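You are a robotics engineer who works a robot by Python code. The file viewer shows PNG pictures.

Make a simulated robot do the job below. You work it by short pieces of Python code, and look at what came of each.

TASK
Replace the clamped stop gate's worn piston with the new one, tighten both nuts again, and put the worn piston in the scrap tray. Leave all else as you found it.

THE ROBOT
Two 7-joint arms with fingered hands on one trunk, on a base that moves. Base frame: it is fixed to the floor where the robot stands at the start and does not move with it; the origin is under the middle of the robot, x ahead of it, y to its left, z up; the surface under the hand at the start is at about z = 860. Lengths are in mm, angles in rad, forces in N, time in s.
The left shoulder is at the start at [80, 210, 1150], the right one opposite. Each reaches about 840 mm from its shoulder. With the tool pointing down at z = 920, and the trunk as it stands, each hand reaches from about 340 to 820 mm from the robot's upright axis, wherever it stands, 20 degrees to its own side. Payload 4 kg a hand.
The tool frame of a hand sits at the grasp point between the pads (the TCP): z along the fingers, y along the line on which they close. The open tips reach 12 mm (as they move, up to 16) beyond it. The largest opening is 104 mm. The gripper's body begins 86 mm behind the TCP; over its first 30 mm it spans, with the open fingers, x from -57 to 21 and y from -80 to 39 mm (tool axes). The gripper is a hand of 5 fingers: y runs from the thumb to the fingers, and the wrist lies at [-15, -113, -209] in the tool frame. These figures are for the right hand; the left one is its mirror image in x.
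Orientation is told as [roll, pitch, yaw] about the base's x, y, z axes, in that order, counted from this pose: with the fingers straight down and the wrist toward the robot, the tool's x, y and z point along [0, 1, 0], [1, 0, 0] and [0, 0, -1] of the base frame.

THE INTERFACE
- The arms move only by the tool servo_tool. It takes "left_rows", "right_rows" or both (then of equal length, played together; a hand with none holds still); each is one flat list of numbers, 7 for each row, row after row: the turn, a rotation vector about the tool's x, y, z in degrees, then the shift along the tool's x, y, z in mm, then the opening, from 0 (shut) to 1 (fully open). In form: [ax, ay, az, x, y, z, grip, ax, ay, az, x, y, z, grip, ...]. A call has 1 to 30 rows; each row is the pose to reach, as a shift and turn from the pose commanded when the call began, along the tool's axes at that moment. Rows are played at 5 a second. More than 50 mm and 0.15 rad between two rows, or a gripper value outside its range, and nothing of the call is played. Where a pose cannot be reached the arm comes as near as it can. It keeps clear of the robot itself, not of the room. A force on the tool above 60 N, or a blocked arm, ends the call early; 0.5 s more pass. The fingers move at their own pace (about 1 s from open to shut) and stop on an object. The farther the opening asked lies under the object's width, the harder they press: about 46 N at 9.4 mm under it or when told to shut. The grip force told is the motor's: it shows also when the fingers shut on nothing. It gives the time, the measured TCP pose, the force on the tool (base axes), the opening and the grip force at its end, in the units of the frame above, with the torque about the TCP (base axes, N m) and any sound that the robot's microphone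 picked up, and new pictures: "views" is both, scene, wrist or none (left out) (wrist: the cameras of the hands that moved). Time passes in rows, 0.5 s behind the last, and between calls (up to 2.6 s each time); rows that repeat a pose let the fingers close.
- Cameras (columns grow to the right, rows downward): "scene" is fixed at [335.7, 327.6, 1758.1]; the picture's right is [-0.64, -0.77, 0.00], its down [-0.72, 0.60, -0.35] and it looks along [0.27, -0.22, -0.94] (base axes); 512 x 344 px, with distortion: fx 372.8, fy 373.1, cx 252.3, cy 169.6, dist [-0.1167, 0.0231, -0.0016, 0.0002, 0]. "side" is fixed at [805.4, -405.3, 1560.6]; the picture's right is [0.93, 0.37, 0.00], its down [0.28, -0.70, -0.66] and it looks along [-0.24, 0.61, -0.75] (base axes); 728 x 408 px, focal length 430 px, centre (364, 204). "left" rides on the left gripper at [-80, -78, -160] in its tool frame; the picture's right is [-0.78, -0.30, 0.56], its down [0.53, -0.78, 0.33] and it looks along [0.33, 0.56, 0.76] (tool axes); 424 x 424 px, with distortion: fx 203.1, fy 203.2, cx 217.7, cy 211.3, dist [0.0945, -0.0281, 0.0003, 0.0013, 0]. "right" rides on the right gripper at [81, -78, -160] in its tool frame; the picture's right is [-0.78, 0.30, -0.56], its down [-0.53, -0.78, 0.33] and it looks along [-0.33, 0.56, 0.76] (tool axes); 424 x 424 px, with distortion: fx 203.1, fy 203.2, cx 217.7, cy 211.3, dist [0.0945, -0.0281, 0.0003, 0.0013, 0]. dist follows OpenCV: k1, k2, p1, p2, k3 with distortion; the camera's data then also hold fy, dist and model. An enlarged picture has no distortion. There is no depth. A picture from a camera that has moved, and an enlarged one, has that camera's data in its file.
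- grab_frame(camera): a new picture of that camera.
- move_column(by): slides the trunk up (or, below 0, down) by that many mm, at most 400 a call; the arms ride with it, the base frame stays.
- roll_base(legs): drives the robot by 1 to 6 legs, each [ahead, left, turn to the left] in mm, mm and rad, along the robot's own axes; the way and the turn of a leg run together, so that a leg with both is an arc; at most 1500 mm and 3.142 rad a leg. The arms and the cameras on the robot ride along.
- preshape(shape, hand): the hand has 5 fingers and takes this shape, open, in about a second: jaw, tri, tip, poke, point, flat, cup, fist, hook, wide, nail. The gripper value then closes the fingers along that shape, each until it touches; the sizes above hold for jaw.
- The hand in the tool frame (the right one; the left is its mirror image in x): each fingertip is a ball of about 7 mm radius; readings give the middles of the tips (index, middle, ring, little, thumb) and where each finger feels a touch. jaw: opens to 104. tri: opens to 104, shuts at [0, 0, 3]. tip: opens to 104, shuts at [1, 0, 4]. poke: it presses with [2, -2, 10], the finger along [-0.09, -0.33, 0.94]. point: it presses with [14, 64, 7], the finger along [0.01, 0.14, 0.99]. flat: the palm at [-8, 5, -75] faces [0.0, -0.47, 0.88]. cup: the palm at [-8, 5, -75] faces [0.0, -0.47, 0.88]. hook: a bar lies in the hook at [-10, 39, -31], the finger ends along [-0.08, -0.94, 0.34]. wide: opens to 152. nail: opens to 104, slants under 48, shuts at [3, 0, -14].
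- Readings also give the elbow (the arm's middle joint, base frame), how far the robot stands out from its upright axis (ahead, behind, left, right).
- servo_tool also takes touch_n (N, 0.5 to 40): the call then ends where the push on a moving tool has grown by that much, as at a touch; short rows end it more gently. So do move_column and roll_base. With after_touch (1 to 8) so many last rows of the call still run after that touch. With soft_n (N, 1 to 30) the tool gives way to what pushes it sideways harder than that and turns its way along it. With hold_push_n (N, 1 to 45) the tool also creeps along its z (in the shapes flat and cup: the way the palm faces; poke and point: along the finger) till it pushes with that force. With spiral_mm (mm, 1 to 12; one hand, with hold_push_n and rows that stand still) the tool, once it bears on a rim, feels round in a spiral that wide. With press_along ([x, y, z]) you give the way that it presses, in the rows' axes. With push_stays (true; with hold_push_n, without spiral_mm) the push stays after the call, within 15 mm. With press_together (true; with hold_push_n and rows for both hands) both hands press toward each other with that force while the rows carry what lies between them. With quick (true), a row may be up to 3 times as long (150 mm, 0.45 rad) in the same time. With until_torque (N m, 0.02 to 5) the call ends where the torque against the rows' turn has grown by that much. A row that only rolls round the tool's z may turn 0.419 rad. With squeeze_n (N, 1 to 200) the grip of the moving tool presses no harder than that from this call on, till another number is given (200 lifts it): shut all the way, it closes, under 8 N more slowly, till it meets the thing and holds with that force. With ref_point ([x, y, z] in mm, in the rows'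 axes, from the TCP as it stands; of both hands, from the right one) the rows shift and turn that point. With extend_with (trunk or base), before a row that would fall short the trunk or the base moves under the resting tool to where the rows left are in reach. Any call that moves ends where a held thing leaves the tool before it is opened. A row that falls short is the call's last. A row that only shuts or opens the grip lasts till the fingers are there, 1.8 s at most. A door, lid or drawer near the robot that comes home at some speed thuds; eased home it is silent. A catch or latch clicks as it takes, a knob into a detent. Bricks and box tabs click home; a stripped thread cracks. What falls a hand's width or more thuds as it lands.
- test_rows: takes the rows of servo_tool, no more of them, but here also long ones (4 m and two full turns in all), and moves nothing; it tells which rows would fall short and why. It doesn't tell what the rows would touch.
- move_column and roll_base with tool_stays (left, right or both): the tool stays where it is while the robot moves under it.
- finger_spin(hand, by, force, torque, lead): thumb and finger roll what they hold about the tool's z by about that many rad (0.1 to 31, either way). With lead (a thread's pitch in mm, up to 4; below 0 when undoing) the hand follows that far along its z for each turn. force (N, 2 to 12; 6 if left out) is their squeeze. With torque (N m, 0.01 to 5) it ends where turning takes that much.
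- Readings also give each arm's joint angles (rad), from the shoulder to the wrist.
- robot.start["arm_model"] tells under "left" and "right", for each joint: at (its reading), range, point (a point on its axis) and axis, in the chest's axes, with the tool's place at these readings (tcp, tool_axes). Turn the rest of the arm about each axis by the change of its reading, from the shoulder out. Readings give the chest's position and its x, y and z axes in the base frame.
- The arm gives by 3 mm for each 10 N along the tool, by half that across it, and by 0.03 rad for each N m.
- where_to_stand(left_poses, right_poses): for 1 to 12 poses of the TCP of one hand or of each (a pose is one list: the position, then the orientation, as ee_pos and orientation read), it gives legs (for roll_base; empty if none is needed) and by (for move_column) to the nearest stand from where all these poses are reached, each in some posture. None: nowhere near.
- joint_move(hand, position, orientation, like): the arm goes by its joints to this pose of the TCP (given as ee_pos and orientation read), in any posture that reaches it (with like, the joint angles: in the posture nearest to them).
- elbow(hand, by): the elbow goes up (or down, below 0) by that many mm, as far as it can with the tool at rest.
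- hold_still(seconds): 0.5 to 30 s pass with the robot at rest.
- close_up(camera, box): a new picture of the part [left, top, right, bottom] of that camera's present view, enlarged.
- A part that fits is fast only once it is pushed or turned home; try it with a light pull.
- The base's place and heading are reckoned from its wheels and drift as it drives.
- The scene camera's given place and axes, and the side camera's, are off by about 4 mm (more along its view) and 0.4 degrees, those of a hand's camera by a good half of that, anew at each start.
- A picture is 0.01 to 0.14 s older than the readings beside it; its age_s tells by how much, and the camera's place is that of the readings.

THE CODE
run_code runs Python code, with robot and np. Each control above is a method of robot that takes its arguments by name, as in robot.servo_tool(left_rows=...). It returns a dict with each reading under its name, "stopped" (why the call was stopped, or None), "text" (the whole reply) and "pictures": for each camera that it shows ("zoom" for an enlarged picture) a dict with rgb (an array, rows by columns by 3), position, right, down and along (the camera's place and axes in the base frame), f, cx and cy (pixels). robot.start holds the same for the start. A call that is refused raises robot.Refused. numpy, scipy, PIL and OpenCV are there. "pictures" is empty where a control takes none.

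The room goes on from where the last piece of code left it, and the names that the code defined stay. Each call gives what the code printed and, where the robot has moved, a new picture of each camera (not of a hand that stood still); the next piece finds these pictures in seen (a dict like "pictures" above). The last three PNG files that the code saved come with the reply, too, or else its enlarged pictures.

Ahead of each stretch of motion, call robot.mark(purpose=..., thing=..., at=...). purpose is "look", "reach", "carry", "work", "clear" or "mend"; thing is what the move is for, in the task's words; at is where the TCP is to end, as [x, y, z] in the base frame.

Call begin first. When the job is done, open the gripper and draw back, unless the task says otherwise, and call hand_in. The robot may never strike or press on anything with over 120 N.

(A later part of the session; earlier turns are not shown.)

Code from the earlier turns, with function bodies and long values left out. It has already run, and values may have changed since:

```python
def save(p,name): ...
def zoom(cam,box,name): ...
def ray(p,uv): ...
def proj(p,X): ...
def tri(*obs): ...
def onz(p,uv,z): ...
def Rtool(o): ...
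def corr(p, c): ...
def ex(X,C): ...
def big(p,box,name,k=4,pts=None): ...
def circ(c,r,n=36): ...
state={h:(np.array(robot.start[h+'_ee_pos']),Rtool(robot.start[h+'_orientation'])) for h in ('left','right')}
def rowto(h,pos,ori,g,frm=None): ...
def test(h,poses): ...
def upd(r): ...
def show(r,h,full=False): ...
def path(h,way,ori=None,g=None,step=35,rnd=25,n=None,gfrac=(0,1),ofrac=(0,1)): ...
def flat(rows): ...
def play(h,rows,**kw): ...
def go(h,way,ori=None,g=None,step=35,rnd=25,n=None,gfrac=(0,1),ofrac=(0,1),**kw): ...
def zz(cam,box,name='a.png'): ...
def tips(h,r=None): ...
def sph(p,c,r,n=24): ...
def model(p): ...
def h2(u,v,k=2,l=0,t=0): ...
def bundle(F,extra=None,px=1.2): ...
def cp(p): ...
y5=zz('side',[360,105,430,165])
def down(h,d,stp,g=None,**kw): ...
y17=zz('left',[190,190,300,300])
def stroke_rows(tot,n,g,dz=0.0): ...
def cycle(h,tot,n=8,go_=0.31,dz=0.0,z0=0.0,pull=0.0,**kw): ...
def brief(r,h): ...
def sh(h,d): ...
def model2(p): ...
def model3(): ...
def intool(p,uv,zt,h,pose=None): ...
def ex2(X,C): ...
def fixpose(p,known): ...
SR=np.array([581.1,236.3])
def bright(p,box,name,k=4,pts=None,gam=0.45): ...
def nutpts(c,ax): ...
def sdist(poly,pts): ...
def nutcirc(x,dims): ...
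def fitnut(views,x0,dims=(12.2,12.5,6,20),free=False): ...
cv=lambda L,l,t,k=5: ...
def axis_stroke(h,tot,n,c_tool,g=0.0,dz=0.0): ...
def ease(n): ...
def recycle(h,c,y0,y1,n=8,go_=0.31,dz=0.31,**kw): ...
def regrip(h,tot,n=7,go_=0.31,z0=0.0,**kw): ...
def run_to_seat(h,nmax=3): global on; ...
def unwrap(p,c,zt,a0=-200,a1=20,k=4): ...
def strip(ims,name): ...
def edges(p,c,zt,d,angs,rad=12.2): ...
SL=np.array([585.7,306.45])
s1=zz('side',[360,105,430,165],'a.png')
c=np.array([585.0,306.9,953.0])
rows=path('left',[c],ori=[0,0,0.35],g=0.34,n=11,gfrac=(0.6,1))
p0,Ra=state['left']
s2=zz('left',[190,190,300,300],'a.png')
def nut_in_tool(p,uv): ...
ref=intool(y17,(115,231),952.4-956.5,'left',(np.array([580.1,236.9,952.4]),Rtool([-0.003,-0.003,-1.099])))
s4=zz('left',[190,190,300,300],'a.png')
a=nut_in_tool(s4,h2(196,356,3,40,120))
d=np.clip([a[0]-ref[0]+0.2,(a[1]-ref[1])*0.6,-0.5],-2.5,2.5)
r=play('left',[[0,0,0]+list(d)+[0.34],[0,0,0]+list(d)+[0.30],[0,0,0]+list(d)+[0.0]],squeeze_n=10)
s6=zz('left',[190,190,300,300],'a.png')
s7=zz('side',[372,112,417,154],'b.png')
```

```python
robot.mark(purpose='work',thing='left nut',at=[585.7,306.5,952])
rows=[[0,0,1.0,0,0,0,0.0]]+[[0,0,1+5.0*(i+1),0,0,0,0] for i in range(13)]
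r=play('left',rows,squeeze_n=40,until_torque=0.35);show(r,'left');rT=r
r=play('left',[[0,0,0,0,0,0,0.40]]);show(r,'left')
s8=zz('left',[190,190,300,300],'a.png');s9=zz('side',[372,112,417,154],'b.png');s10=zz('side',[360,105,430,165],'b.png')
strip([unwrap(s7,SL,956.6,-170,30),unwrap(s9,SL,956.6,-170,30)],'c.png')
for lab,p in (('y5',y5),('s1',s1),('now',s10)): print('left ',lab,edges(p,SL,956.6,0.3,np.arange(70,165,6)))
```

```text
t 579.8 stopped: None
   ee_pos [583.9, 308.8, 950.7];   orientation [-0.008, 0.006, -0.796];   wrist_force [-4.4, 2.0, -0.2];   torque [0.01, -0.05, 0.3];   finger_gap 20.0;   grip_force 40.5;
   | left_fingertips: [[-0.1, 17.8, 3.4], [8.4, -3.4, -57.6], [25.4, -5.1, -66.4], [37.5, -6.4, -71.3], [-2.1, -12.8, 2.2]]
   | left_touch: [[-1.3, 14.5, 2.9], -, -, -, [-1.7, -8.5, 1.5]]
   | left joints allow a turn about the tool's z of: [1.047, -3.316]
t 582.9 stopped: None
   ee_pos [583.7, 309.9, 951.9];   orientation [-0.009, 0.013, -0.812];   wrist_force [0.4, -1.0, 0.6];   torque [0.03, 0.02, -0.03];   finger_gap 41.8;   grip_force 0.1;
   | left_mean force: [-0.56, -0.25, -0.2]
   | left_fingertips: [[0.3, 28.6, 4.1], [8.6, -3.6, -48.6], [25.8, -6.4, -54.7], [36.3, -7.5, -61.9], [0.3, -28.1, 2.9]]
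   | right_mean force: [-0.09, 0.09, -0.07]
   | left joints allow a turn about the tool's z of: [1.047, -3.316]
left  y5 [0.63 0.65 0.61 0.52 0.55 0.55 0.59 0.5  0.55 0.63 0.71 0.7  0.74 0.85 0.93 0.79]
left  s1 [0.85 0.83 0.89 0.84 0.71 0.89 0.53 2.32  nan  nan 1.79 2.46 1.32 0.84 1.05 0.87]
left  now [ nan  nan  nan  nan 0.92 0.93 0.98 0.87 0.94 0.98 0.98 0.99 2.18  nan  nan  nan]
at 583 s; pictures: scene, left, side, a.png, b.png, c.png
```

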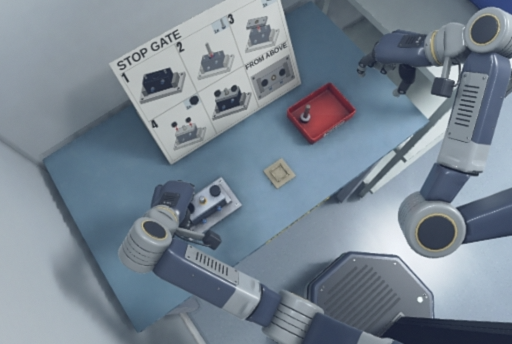

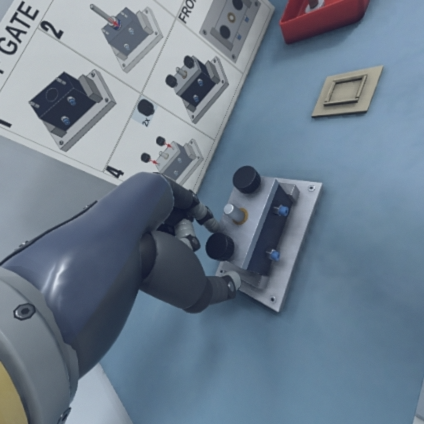

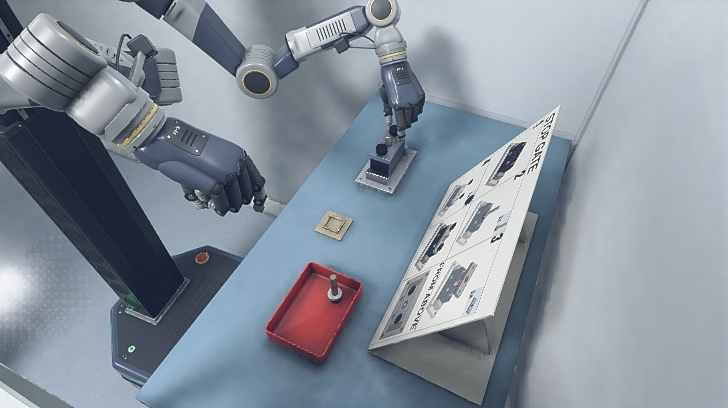

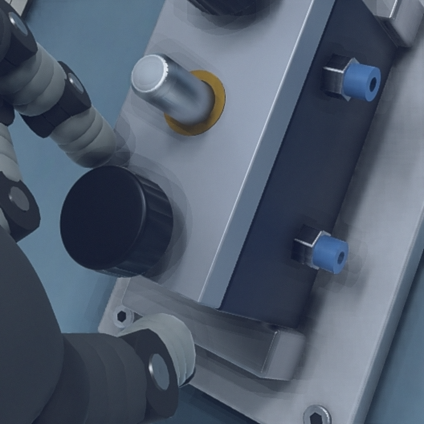

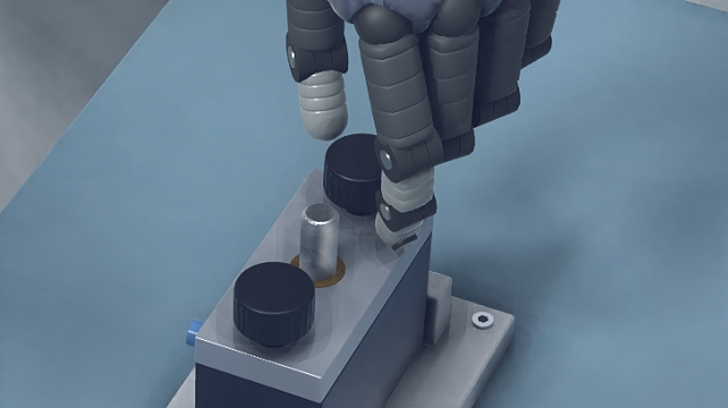

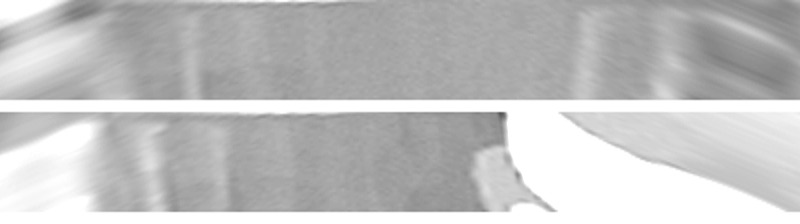

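```python
robot.mark(purpose='reach',thing='right nut',at=[*SR,952.5])
p=state['left'][0]
rows=path('left',[p+[0,0,32],[*SR,984],[*SR,972]],ori=[0,0,0.35],g=0.40,rnd=18,step=25,ofrac=(0.1,1))
print(len(rows),robot.test_rows(left_rows=flat(rows))['text'].split('\n')[0])
r=play('left',rows);brief(r,'left')
r=go('left',[[SR[0],SR[1]+0.4,952.6]],ori=[0,0,0.35],g=0.34,n=3);show(r,'left')
t1=zz('left',[190,190,300,300],'a.png');t2=zz('side',[360,130,405,172],'b.png');t3=zz('side',[360,105,430,165],'c.png')
big(t1,(40,120,230,400),'a.png',3)
for lab,p in (('y5',y5),('now',t3)): print('left ',lab,edges(p,SL,956.6,0.3,np.arange(70,165,6)))
for lab,p in (('y5',y5),('now',t3)): print('right',lab,edges(p,SR,956.6,0.3,np.arange(94,150,6)))
```

```text
14 every row is in reach
586.1 None [582.8, 234.7, 972.7] [-0.003, -0.004, 0.353] F [0.9, 0.4, -1.2] T [0.03, -0.02, -0.03] 41.8 0.2 None [232.5, 214.6, 994.5]  
t 587.2 stopped: None
   ee_pos [580.9, 235.4, 951.3];   orientation [-0.003, -0.004, 0.351];   wrist_force [0.3, 0.5, 0.4];   torque [-0.02, -0.01, -0.03];   finger_gap 35.5;   grip_force 0.0;
   | left_fingertips: [[0.2, 24.1, 3.7], [8.6, -3.6, -48.6], [25.8, -6.4, -54.7], [36.5, -8.6, -62.2], [0.2, -25.3, 3.3]]
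   | left joints allow a turn about the tool's z of: [2.618, -2.269]
left  y5 [0.63 0.65 0.61 0.52 0.55 0.55 0.59 0.5  0.55 0.63 0.71 0.7  0.74 0.85 0.93 0.79]
left  now [3.54  nan  nan  nan  nan  nan  nan  nan  nan  nan  nan  nan  nan  nan  nan 3.49]
right y5 [-0.1  -0.16 -0.01 -0.07 -0.06 -0.06  0.04 -0.07  0.05  0.36]
right now [0.32 0.2  0.26 0.29 0.39 0.41 0.29 0.33 0.02 0.47]
at 587 s; pictures: scene, left, side, b.png, c.png, a.png
```

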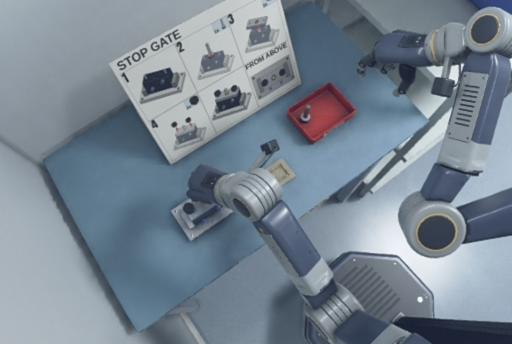

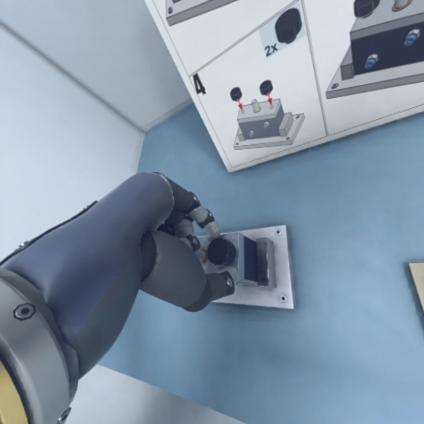

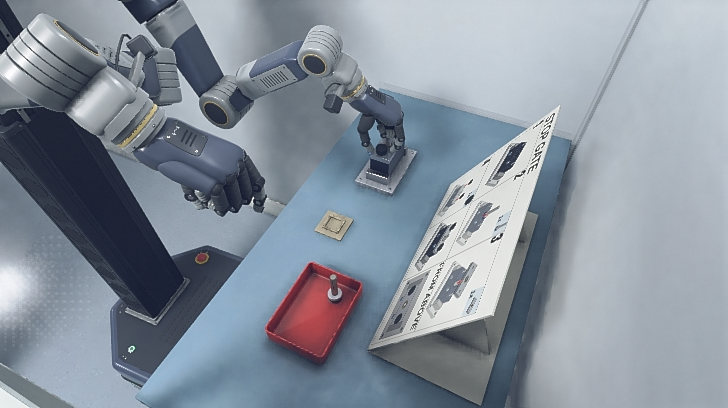

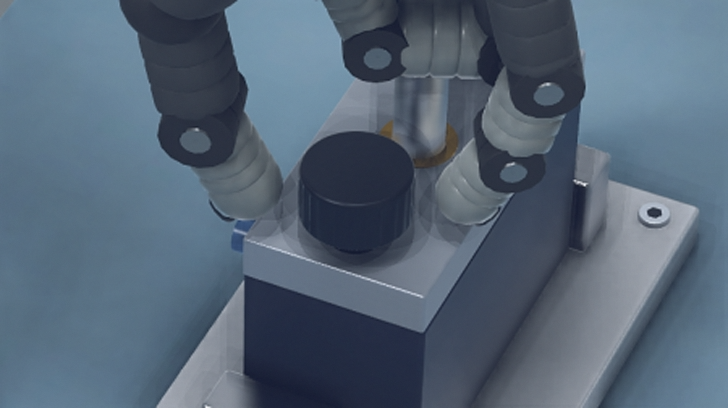

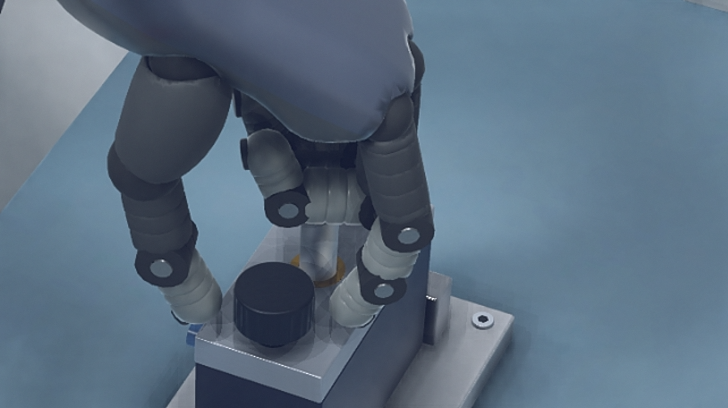

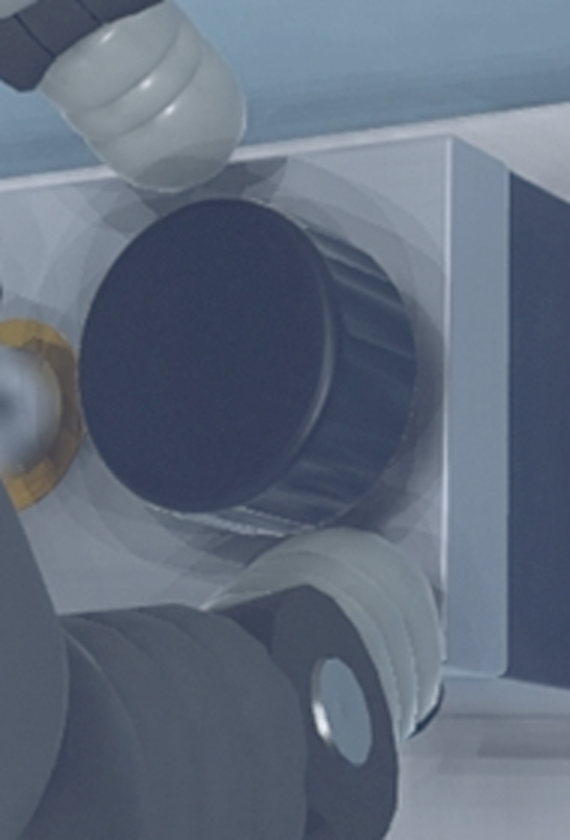

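```python
a=nut_in_tool(t1,h2(206,355,3,40,120));print(a)
d=np.clip([a[0]-ref[0]+0.2,(a[1]-ref[1])*0.5,-0.8],-2.5,2.5);print(d)
robot.mark(purpose='work',thing='right nut',at=[*SR,952])
r=play('left',[[0,0,0]+list(d)+[0.34],[0,0,0]+list(d)+[0.30],[0,0,0]+list(d)+[0.0]],squeeze_n=10);show(r,'left')
t4=zz('left',[190,190,300,300],'a.png');t5=zz('side',[360,130,405,172],'b.png')
big(t4,(40,120,230,400),'a.png',3)
```

```text
[-0.31  0.38 -5.2 ]
[ 0.01  0.12 -0.8 ]
t 589.2 stopped: None
   ee_pos [581.3, 235.5, 951.4];   orientation [-0.003, -0.006, 0.353];   wrist_force [0.4, -0.1, 0.7];   torque [0.05, -0.01, 0.02];   finger_gap 19.4;   grip_force 10.4;
   | left_mean force: [0.0, 0.15, 0.01]
   | left_fingertips: [[0.6, 16.2, 3.7], [7.4, -4.2, -53.3], [25.3, -6.3, -61.1], [35.8, -8.1, -66.5], [0.0, -18.1, 3.5]]
   | left_touch: [[-1.2, 11.2, 4.9], -, -, -, [1.2, -13.1, 2.2]]
   | right_mean force: [-0.08, -0.09, 0.27]
   | left joints allow a turn about the tool's z of: [2.618, -2.269]
at 589 s; pictures: scene, left, side, b.png, a.png
```

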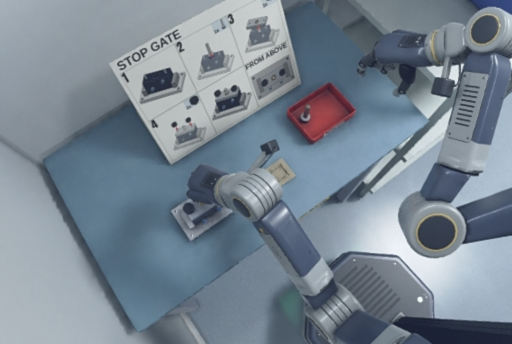

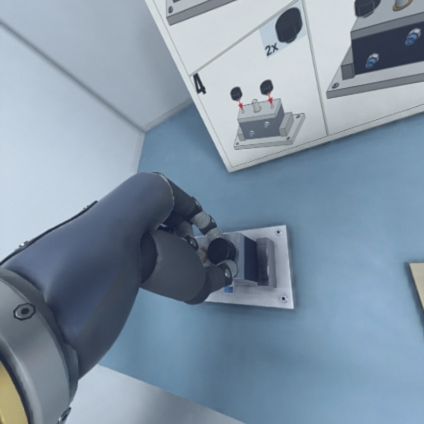

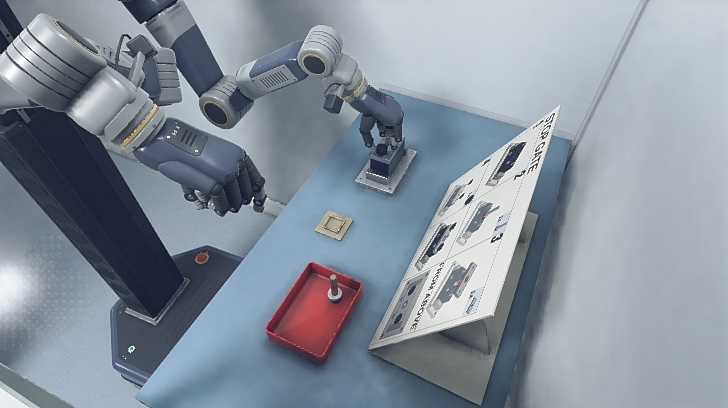

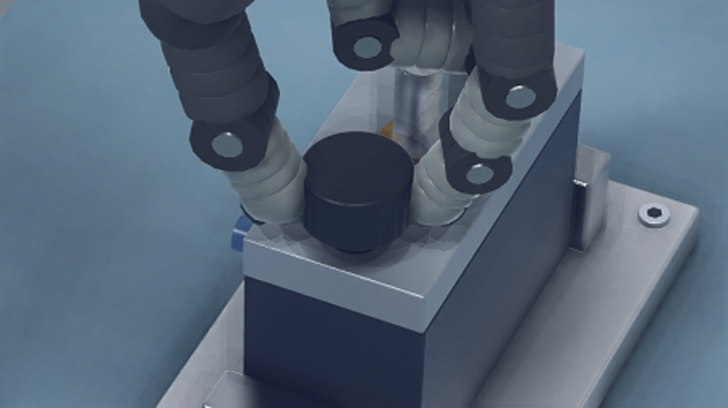

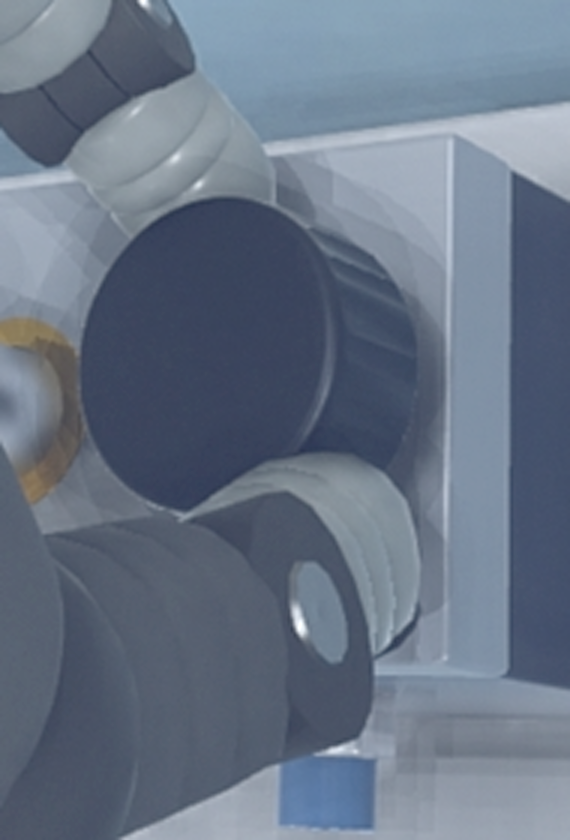

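```python
rows=[[0,0,1.0,0,0,0,0.0]]+[[0,0,1+5.0*(i+1),0,0,0,0] for i in range(8)]
r=play('left',rows,squeeze_n=40,until_torque=0.34);show(r,'left')
r=play('left',[[0,0,0,0,0,0,0.40]]);show(r,'left')
t6=zz('left',[190,190,300,300],'a.png');t7=zz('side',[360,130,405,172],'b.png');t8=zz('side',[360,105,430,165],'b.png')
strip([unwrap(t2,SR,956.6,-170,30),unwrap(t7,SR,956.6,-170,30)],'c.png')
for lab,p in (('y5',y5),('before',t3),('now',t8)): print('right',lab,edges(p,SR,956.6,0.3,np.arange(94,150,6)))
```

```text
t 591.5 stopped: stopped in row 9 (left hand): the held thing left the tool; the commanded pose is now the measured one
   ee_pos [587.1, 223.6, 954.9];   orientation [-0.004, -0.013, -0.275];   wrist_force [8.4, -8.5, -0.9];   torque [0.0, -0.01, -0.02];   finger_gap 8.3;   grip_force 40.0;
   | left_fingertips: [[-3.2, -0.1, -2.0], [8.9, -4.3, -52.0], [24.8, -7.2, -60.2], [35.6, -8.0, -66.0], [-14.1, 22.5, -12.2]]
   | left_touch: [[-1.1, 2.9, -1.3], -, -, -, -]
   | left joints allow a turn about the tool's z of: [1.92, -2.793]
   | stopped in row 9 (left hand): the held thing left the tool; the commanded pose is now the measured one
t 594.1 stopped: None
   ee_pos [586.5, 221.9, 956.3];   orientation [-0.005, -0.017, -0.277];   wrist_force [0.4, -0.6, -0.3];   torque [-0.02, 0.01, -0.01];   finger_gap 43.0;   grip_force 0.0;
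   | left_mean force: [0.36, -0.35, -0.2]
   | left_fingertips: [[0.6, 27.7, 4.2], [8.9, -4.6, -46.7], [25.5, -6.6, -56.2], [35.7, -8.3, -61.7], [-0.2, -29.5, 3.6]]
   | right_mean force: [-0.04, 0.23, -0.18]
   | left joints allow a turn about the tool's z of: [1.92, -2.793]
right y5 [-0.1  -0.16 -0.01 -0.07 -0.06 -0.06  0.04 -0.07  0.05  0.36]
right before [0.32 0.2  0.26 0.29 0.39 0.41 0.29 0.33 0.02 0.47]
right now [ 0.31  0.16  0.44  0.33  0.37  0.5   0.31  0.33 -0.06  0.6 ]
at 594 s; pictures: scene, left, side, a.png, b.png, c.png
```

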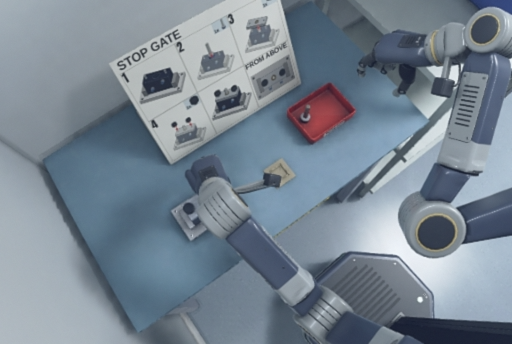

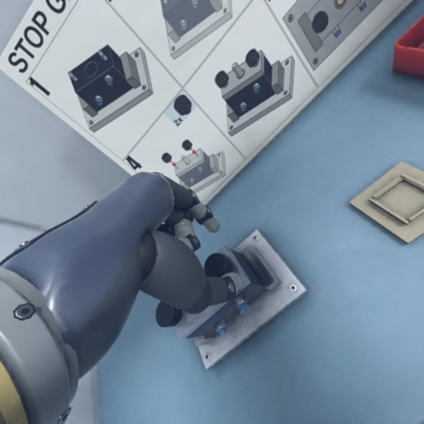

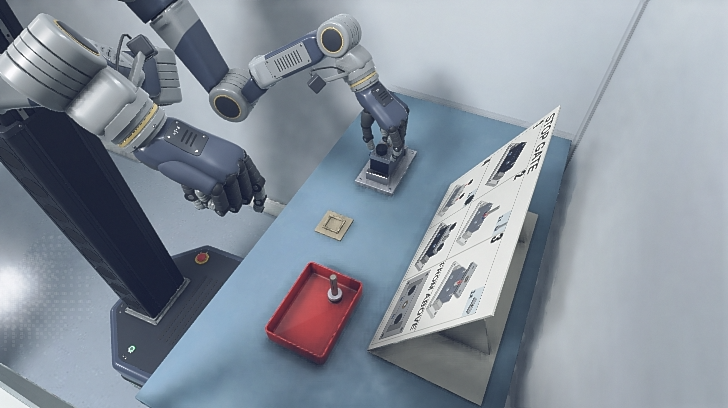

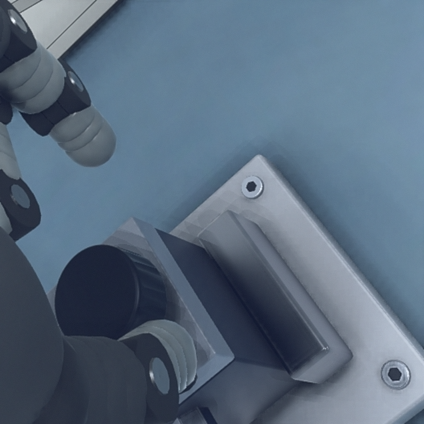

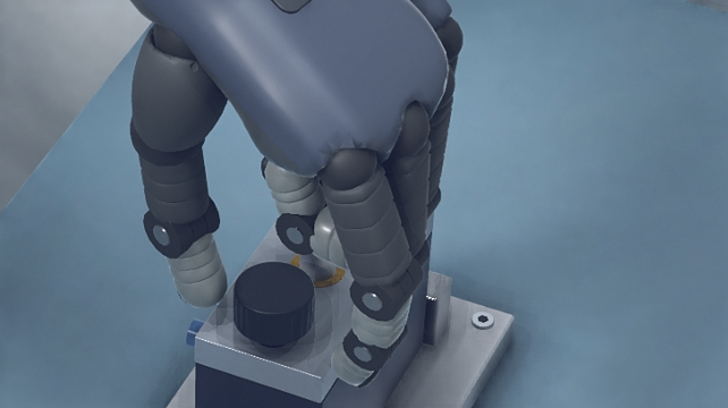

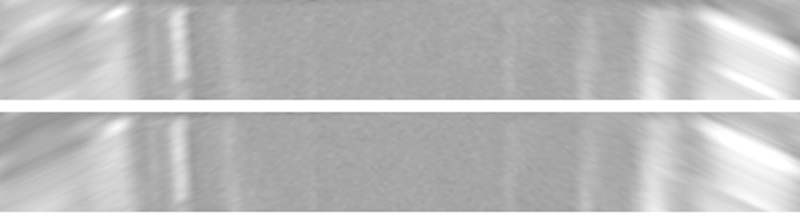

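```python
robot.mark(purpose='mend',thing='right nut',at=[581.5,237.5,952.6])
yw=-0.3;c=np.r_[SR,952.6]+Rtool([0,0,yw])@np.array([1.3,0,0])
r=go('left',[c],ori=[0,0,yw],g=0.35,n=3,gfrac=(0.6,1));show(r,'left')
t9=zz('left',[190,190,300,300],'a.png');t10=zz('side',[360,130,405,172],'b.png')
big(t9,(40,120,230,400),'a.png',3)
```

```text
t 595.2 stopped: None
   ee_pos [576.6, 245.8, 952.1];   orientation [-0.001, 0.004, -0.284];   wrist_force [0.2, -0.3, 0.1];   torque [0.04, -0.01, -0.02];   finger_gap 33.7;   grip_force 0.1;
   | left_fingertips: [[0.0, 25.2, 3.9], [8.9, -4.6, -46.7], [25.5, -6.6, -56.2], [35.7, -8.3, -61.7], [0.2, -26.0, 2.7]]
   | left joints allow a turn about the tool's z of: [1.92, -2.967]
at 595 s; pictures: scene, left, side, b.png, a.png
```

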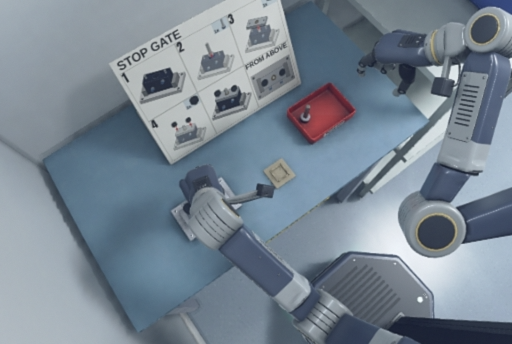

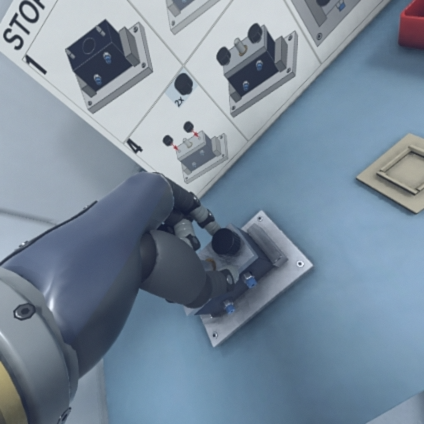

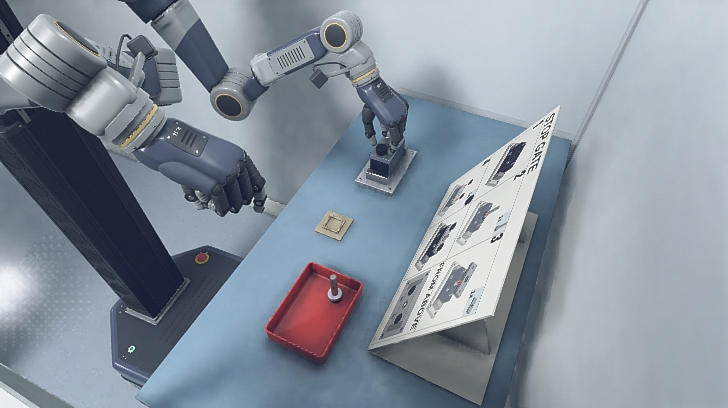

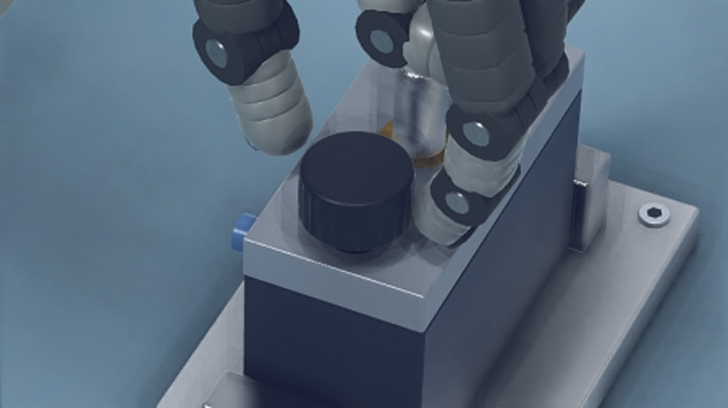

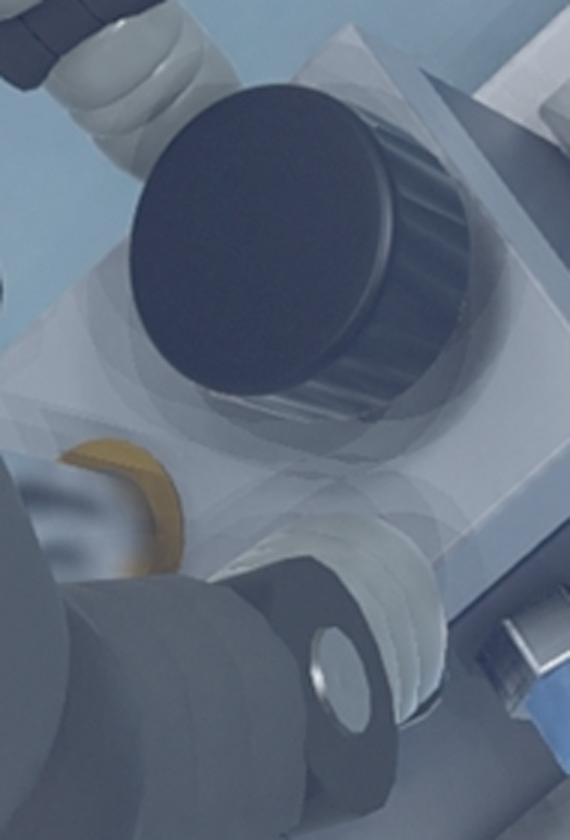

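```python
a=nut_in_tool(t9,h2(262,239,3,40,120));print(a,state['left'][1].T@(np.r_[SR,956.5]-state['left'][0]))
d=np.array([a[0]-ref[0]+1.2,a[1]-ref[1],-0.3]);print(d);assert np.linalg.norm(d)<12
r=play('left',[[0,0,0]+list(d*u)+[0.35] for u in (0.5,1.0)]);show(r,'left')
t11=zz('left',[190,190,300,300],'a.png')
big(t11,(40,120,230,400),'a.png',3)
```

```text
[-8.16  6.46 -4.4 ] [-7.86  6.96 -4.42]
[-6.85  6.31 -0.3 ]
t 596.7 stopped: None
   ee_pos [583.1, 237.8, 952.2];   orientation [-0.001, 0.004, -0.284];   wrist_force [0.9, 0.6, 0.2];   torque [-0.02, -0.01, -0.02];   finger_gap 37.1;   grip_force 0.1;
   | left_fingertips: [[0.0, 25.2, 3.9], [8.9, -4.6, -46.7], [25.5, -6.6, -56.2], [35.7, -8.3, -61.7], [0.1, -25.7, 3.5]]
   | left joints allow a turn about the tool's z of: [1.92, -2.793]
at 597 s; pictures: scene, left, side, a.png
```

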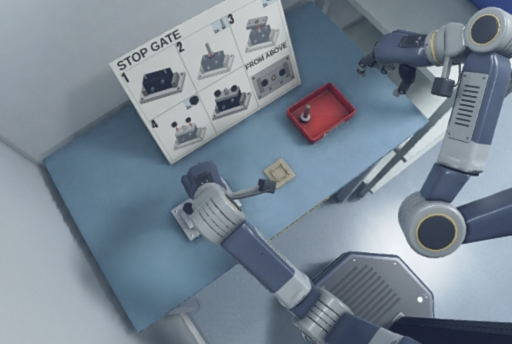

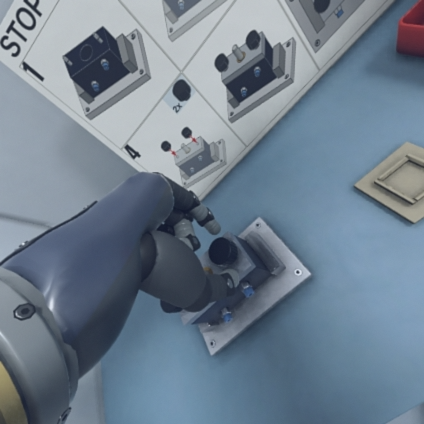

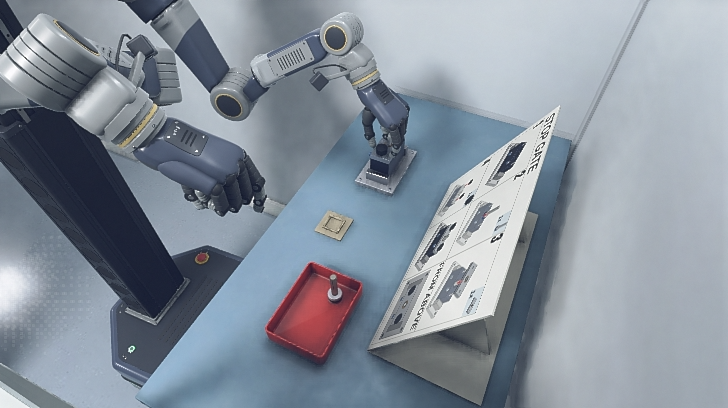

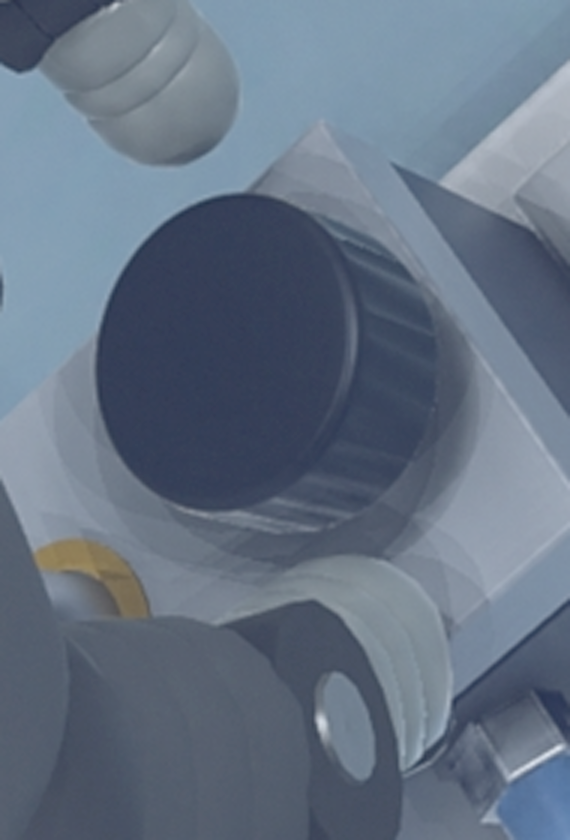

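```python
print(nut_in_tool(t11,h2(227,352,3,40,120)))
robot.mark(purpose='work',thing='right nut',at=[*SR,952])
r=play('left',[[0,0,0,0,0,0,0.0]],squeeze_n=10);show(r,'left')
t=r.get('left_touch')
if t and t[0] and t[4] and -2.6<(t[0][0]+t[4][0])/2<0.2 and np.linalg.norm(r['left_wrist_force'])<3.5:
    rows=[[0,0,1.0,0,0,0,0.0]]+[[0,0,1+5.0*(i+1),0,0,0,0] for i in range(6)]
    r=play('left',rows,squeeze_n=40,until_torque=0.34);show(r,'left')
    r=play('left',[[0,0,0,0,0,0,0.40]]);show(r,'left')
t12=zz('left',[190,190,300,300],'a.png');t13=zz('side',[360,130,405,172],'b.png');t14=zz('side',[360,105,430,165],'b.png')
strip([unwrap(t2,SR,956.6,-170,30),unwrap(t13,SR,956.6,-170,30)],'c.png')
for lab,p in (('y5',y5),('before',t3),('now',t14)): print('right',lab,edges(p,SR,956.6,0.3,np.arange(94,150,6)))
```

```text
[-3.15 -2.65 -4.3 ]
t 598.4 stopped: None
   ee_pos [582.7, 237.9, 951.8];   orientation [-0.001, 0.002, -0.283];   wrist_force [0.8, 0.7, 0.9];   torque [0.0, 0.01, 0.03];   finger_gap 17.1;   grip_force 10.3;
   | left_mean force: [0.13, 0.21, 0.01]
   | left_fingertips: [[0.4, 15.5, 3.8], [9.5, -4.1, -52.8], [25.1, -6.5, -61.3], [36.0, -8.6, -65.6], [-0.2, -18.5, 3.3]]
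   | left_touch: [[-1.4, 10.3, 4.5], -, -, -, [-0.2, -12.7, 3.0]]
   | right_mean force: [0.16, 0.01, 0.13]
   | left joints allow a turn about the tool's z of: [1.92, -2.793]
t 600.4 stopped: None
   ee_pos [581.3, 241.0, 950.3];   orientation [0.0, 0.001, -0.816];   wrist_force [-0.9, 6.8, 0.8];   torque [-0.01, -0.04, 0.19];   finger_gap 17.9;   grip_force 40.2;
   | left_fingertips: [[0.8, 16.9, 3.5], [8.7, -1.7, -59.0], [25.1, -4.0, -66.6], [36.9, -5.2, -70.2], [-6.5, -13.4, 2.2]]
   | left_touch: [[-1.1, 13.4, 3.1], -, -, -, [-4.9, -9.2, 1.2]]
   | left joints allow a turn about the tool's z of: [1.396, -3.316]
t 603.4 stopped: None
   ee_pos [580.9, 240.6, 950.0];   orientation [-0.008, 0.012, -0.827];   wrist_force [-0.2, 0.1, 0.4];   torque [0.0, 0.01, 0.03];   finger_gap 43.4;   grip_force 0.1;
   | left_mean force: [-0.73, 0.02, 0.05]
   | left_fingertips: [[-0.2, 27.8, 3.9], [8.1, -3.4, -47.0], [25.3, -6.9, -55.2], [35.5, -8.3, -62.1], [0.6, -29.0, 1.7]]
   | right_mean force: [0.08, 0.04, 0.15]
   | left joints allow a turn about the tool's z of: [1.396, -3.316]
right y5 [-0.1  -0.16 -0.01 -0.07 -0.06 -0.06  0.04 -0.07  0.05  0.36]
right before [0.32 0.2  0.26 0.29 0.39 0.41 0.29 0.33 0.02 0.47]
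right now [0.56 0.43 0.93 0.67  nan 0.88 0.98 1.26 0.51 1.07]
at 603 s; pictures: scene, left, side, a.png, b.png, c.png
```

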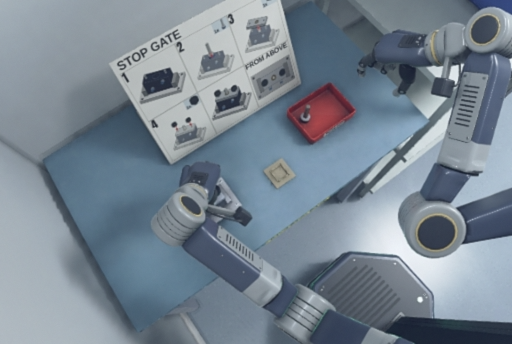

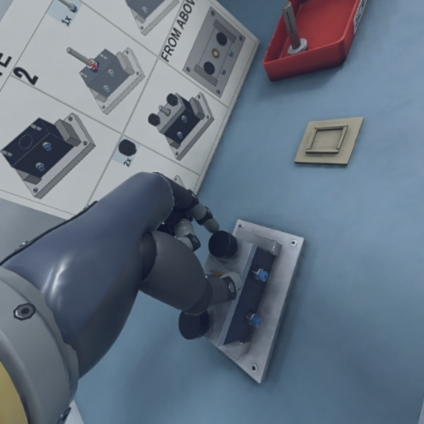

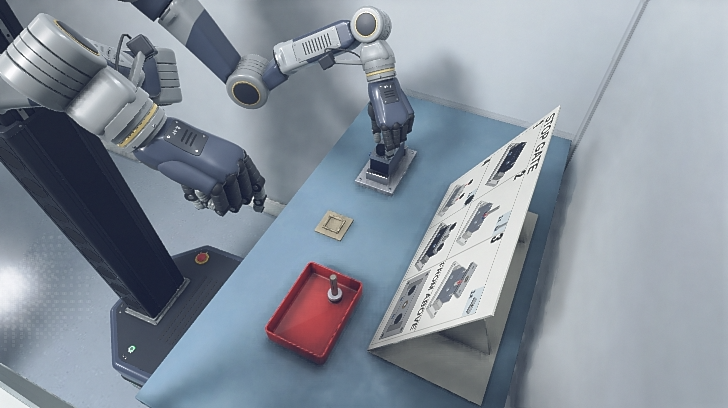

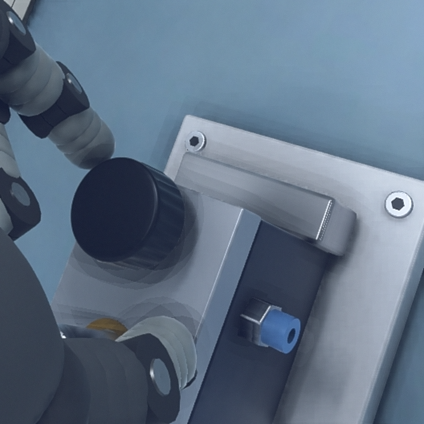

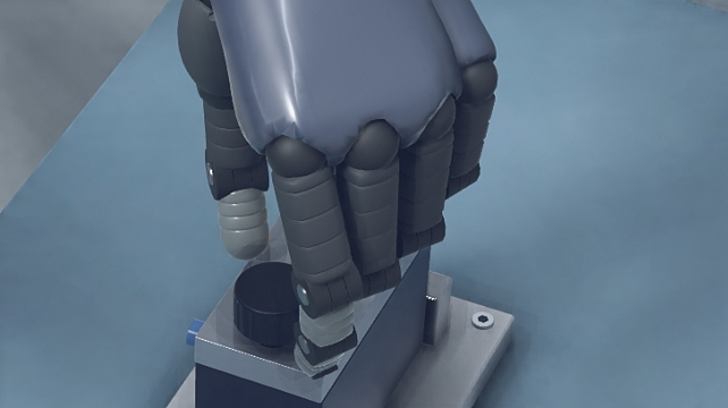

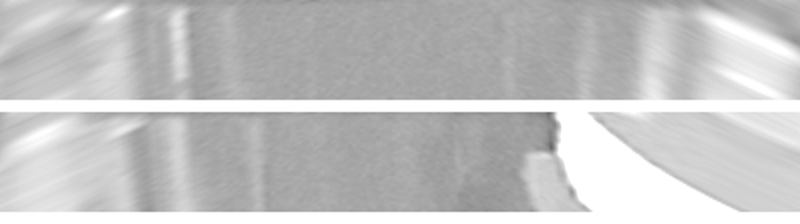

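```python
robot.mark(purpose='clear',thing='stop gate',at=[480,370,1070])
p=state['left'][0]
rows=path('left',[p+[0,0,70],[480,370,1070]],ori=[0,0,-0.1],g=1.0,rnd=30,step=30,ofrac=(0.2,1),gfrac=(0.2,1))
print(len(rows),robot.test_rows(left_rows=flat(rows))['text'].split('\n')[0])
r=play('left',rows);show(r,'left')
f1=zz('side',[360,105,430,165],'a.png');f2=zz('left',[220,120,380,280],'b.png');f3=zz('scene',[240,70,370,200],'c.png')
for lab,p in (('start',y5),('now',f1)): print('left ',lab,edges(p,SL,956.6,0.3,np.arange(70,165,6)))
for lab,p in (('start',y5),('before',t3),('now',f1)): print('right',lab,edges(p,SR,956.6,0.3,np.arange(94,150,6)))
```

```text
11 every row is in reach
t 606.2 stopped: None
   ee_pos [480.8, 366.7, 1069.4];   orientation [0.004, -0.008, -0.101];   wrist_force [-0.2, 0.6, -0.6];   torque [0.02, -0.03, 0.02];   finger_gap 92.6;   grip_force 0.0;
   | left_fingertips: [[-0.1, 57.9, 2.1], [8.1, -3.4, -47.0], [25.3, -6.9, -55.2], [35.5, -8.3, -62.1], [-0.7, -60.1, 2.0]]
   | left joints allow a turn about the tool's z of: [2.443, -3.665]
left  start [0.63 0.65 0.61 0.52 0.55 0.55 0.59 0.5  0.55 0.63 0.71 0.7  0.74 0.85 0.93 0.79]
left  now [0.87 0.85 0.9  0.94 0.86 0.87 0.86 0.89 0.97 0.95 0.96 1.05 1.01 1.15 1.16 1.14]
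right start [-0.1  -0.16 -0.01 -0.07 -0.06 -0.06  0.04 -0.07  0.05  0.36]
right before [0.32 0.2  0.26 0.29 0.39 0.41 0.29 0.33 0.02 0.47]
right now [0.13 0.21 0.28 0.36 0.34 0.36 0.44 0.41 0.27 0.62]
at 607 s; pictures: scene, left, side, a.png, b.png, c.png
```

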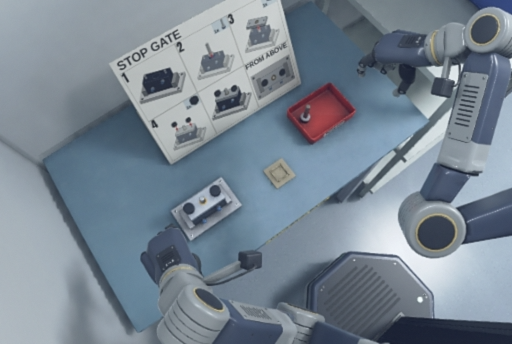

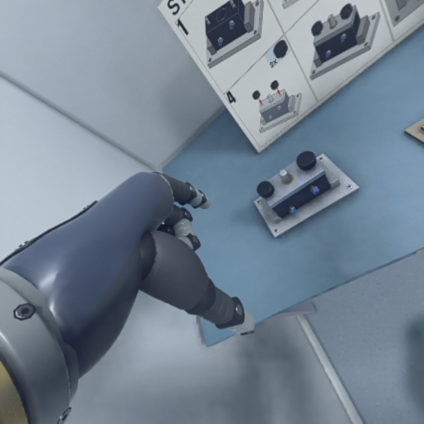

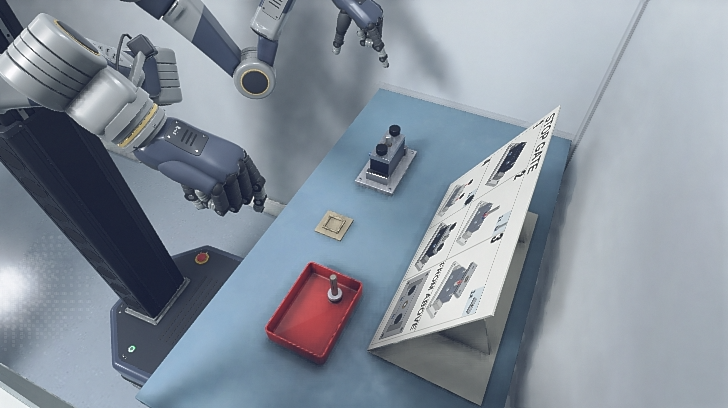

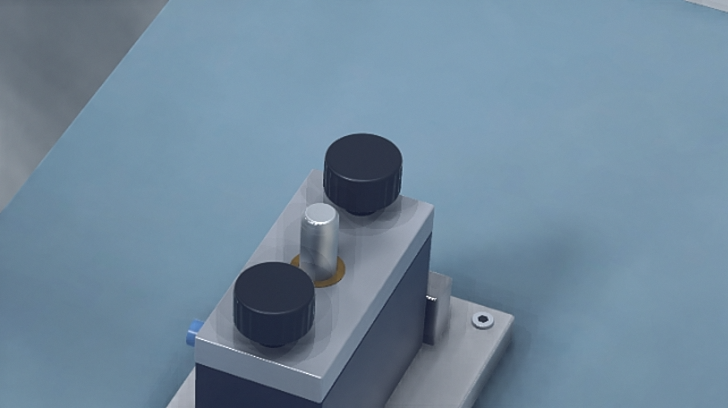

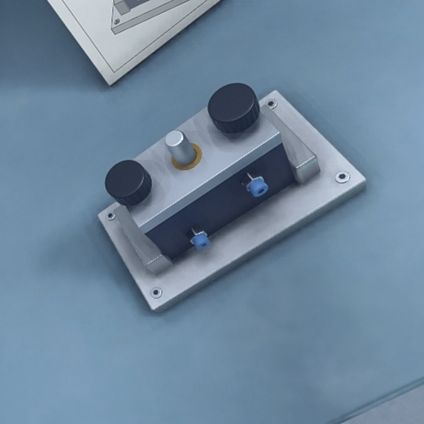

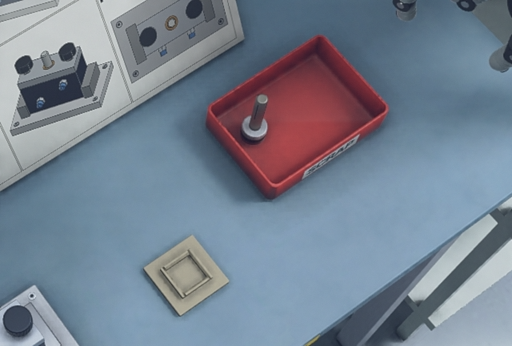

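Request:
hand_in()

```text
Handed in.
```

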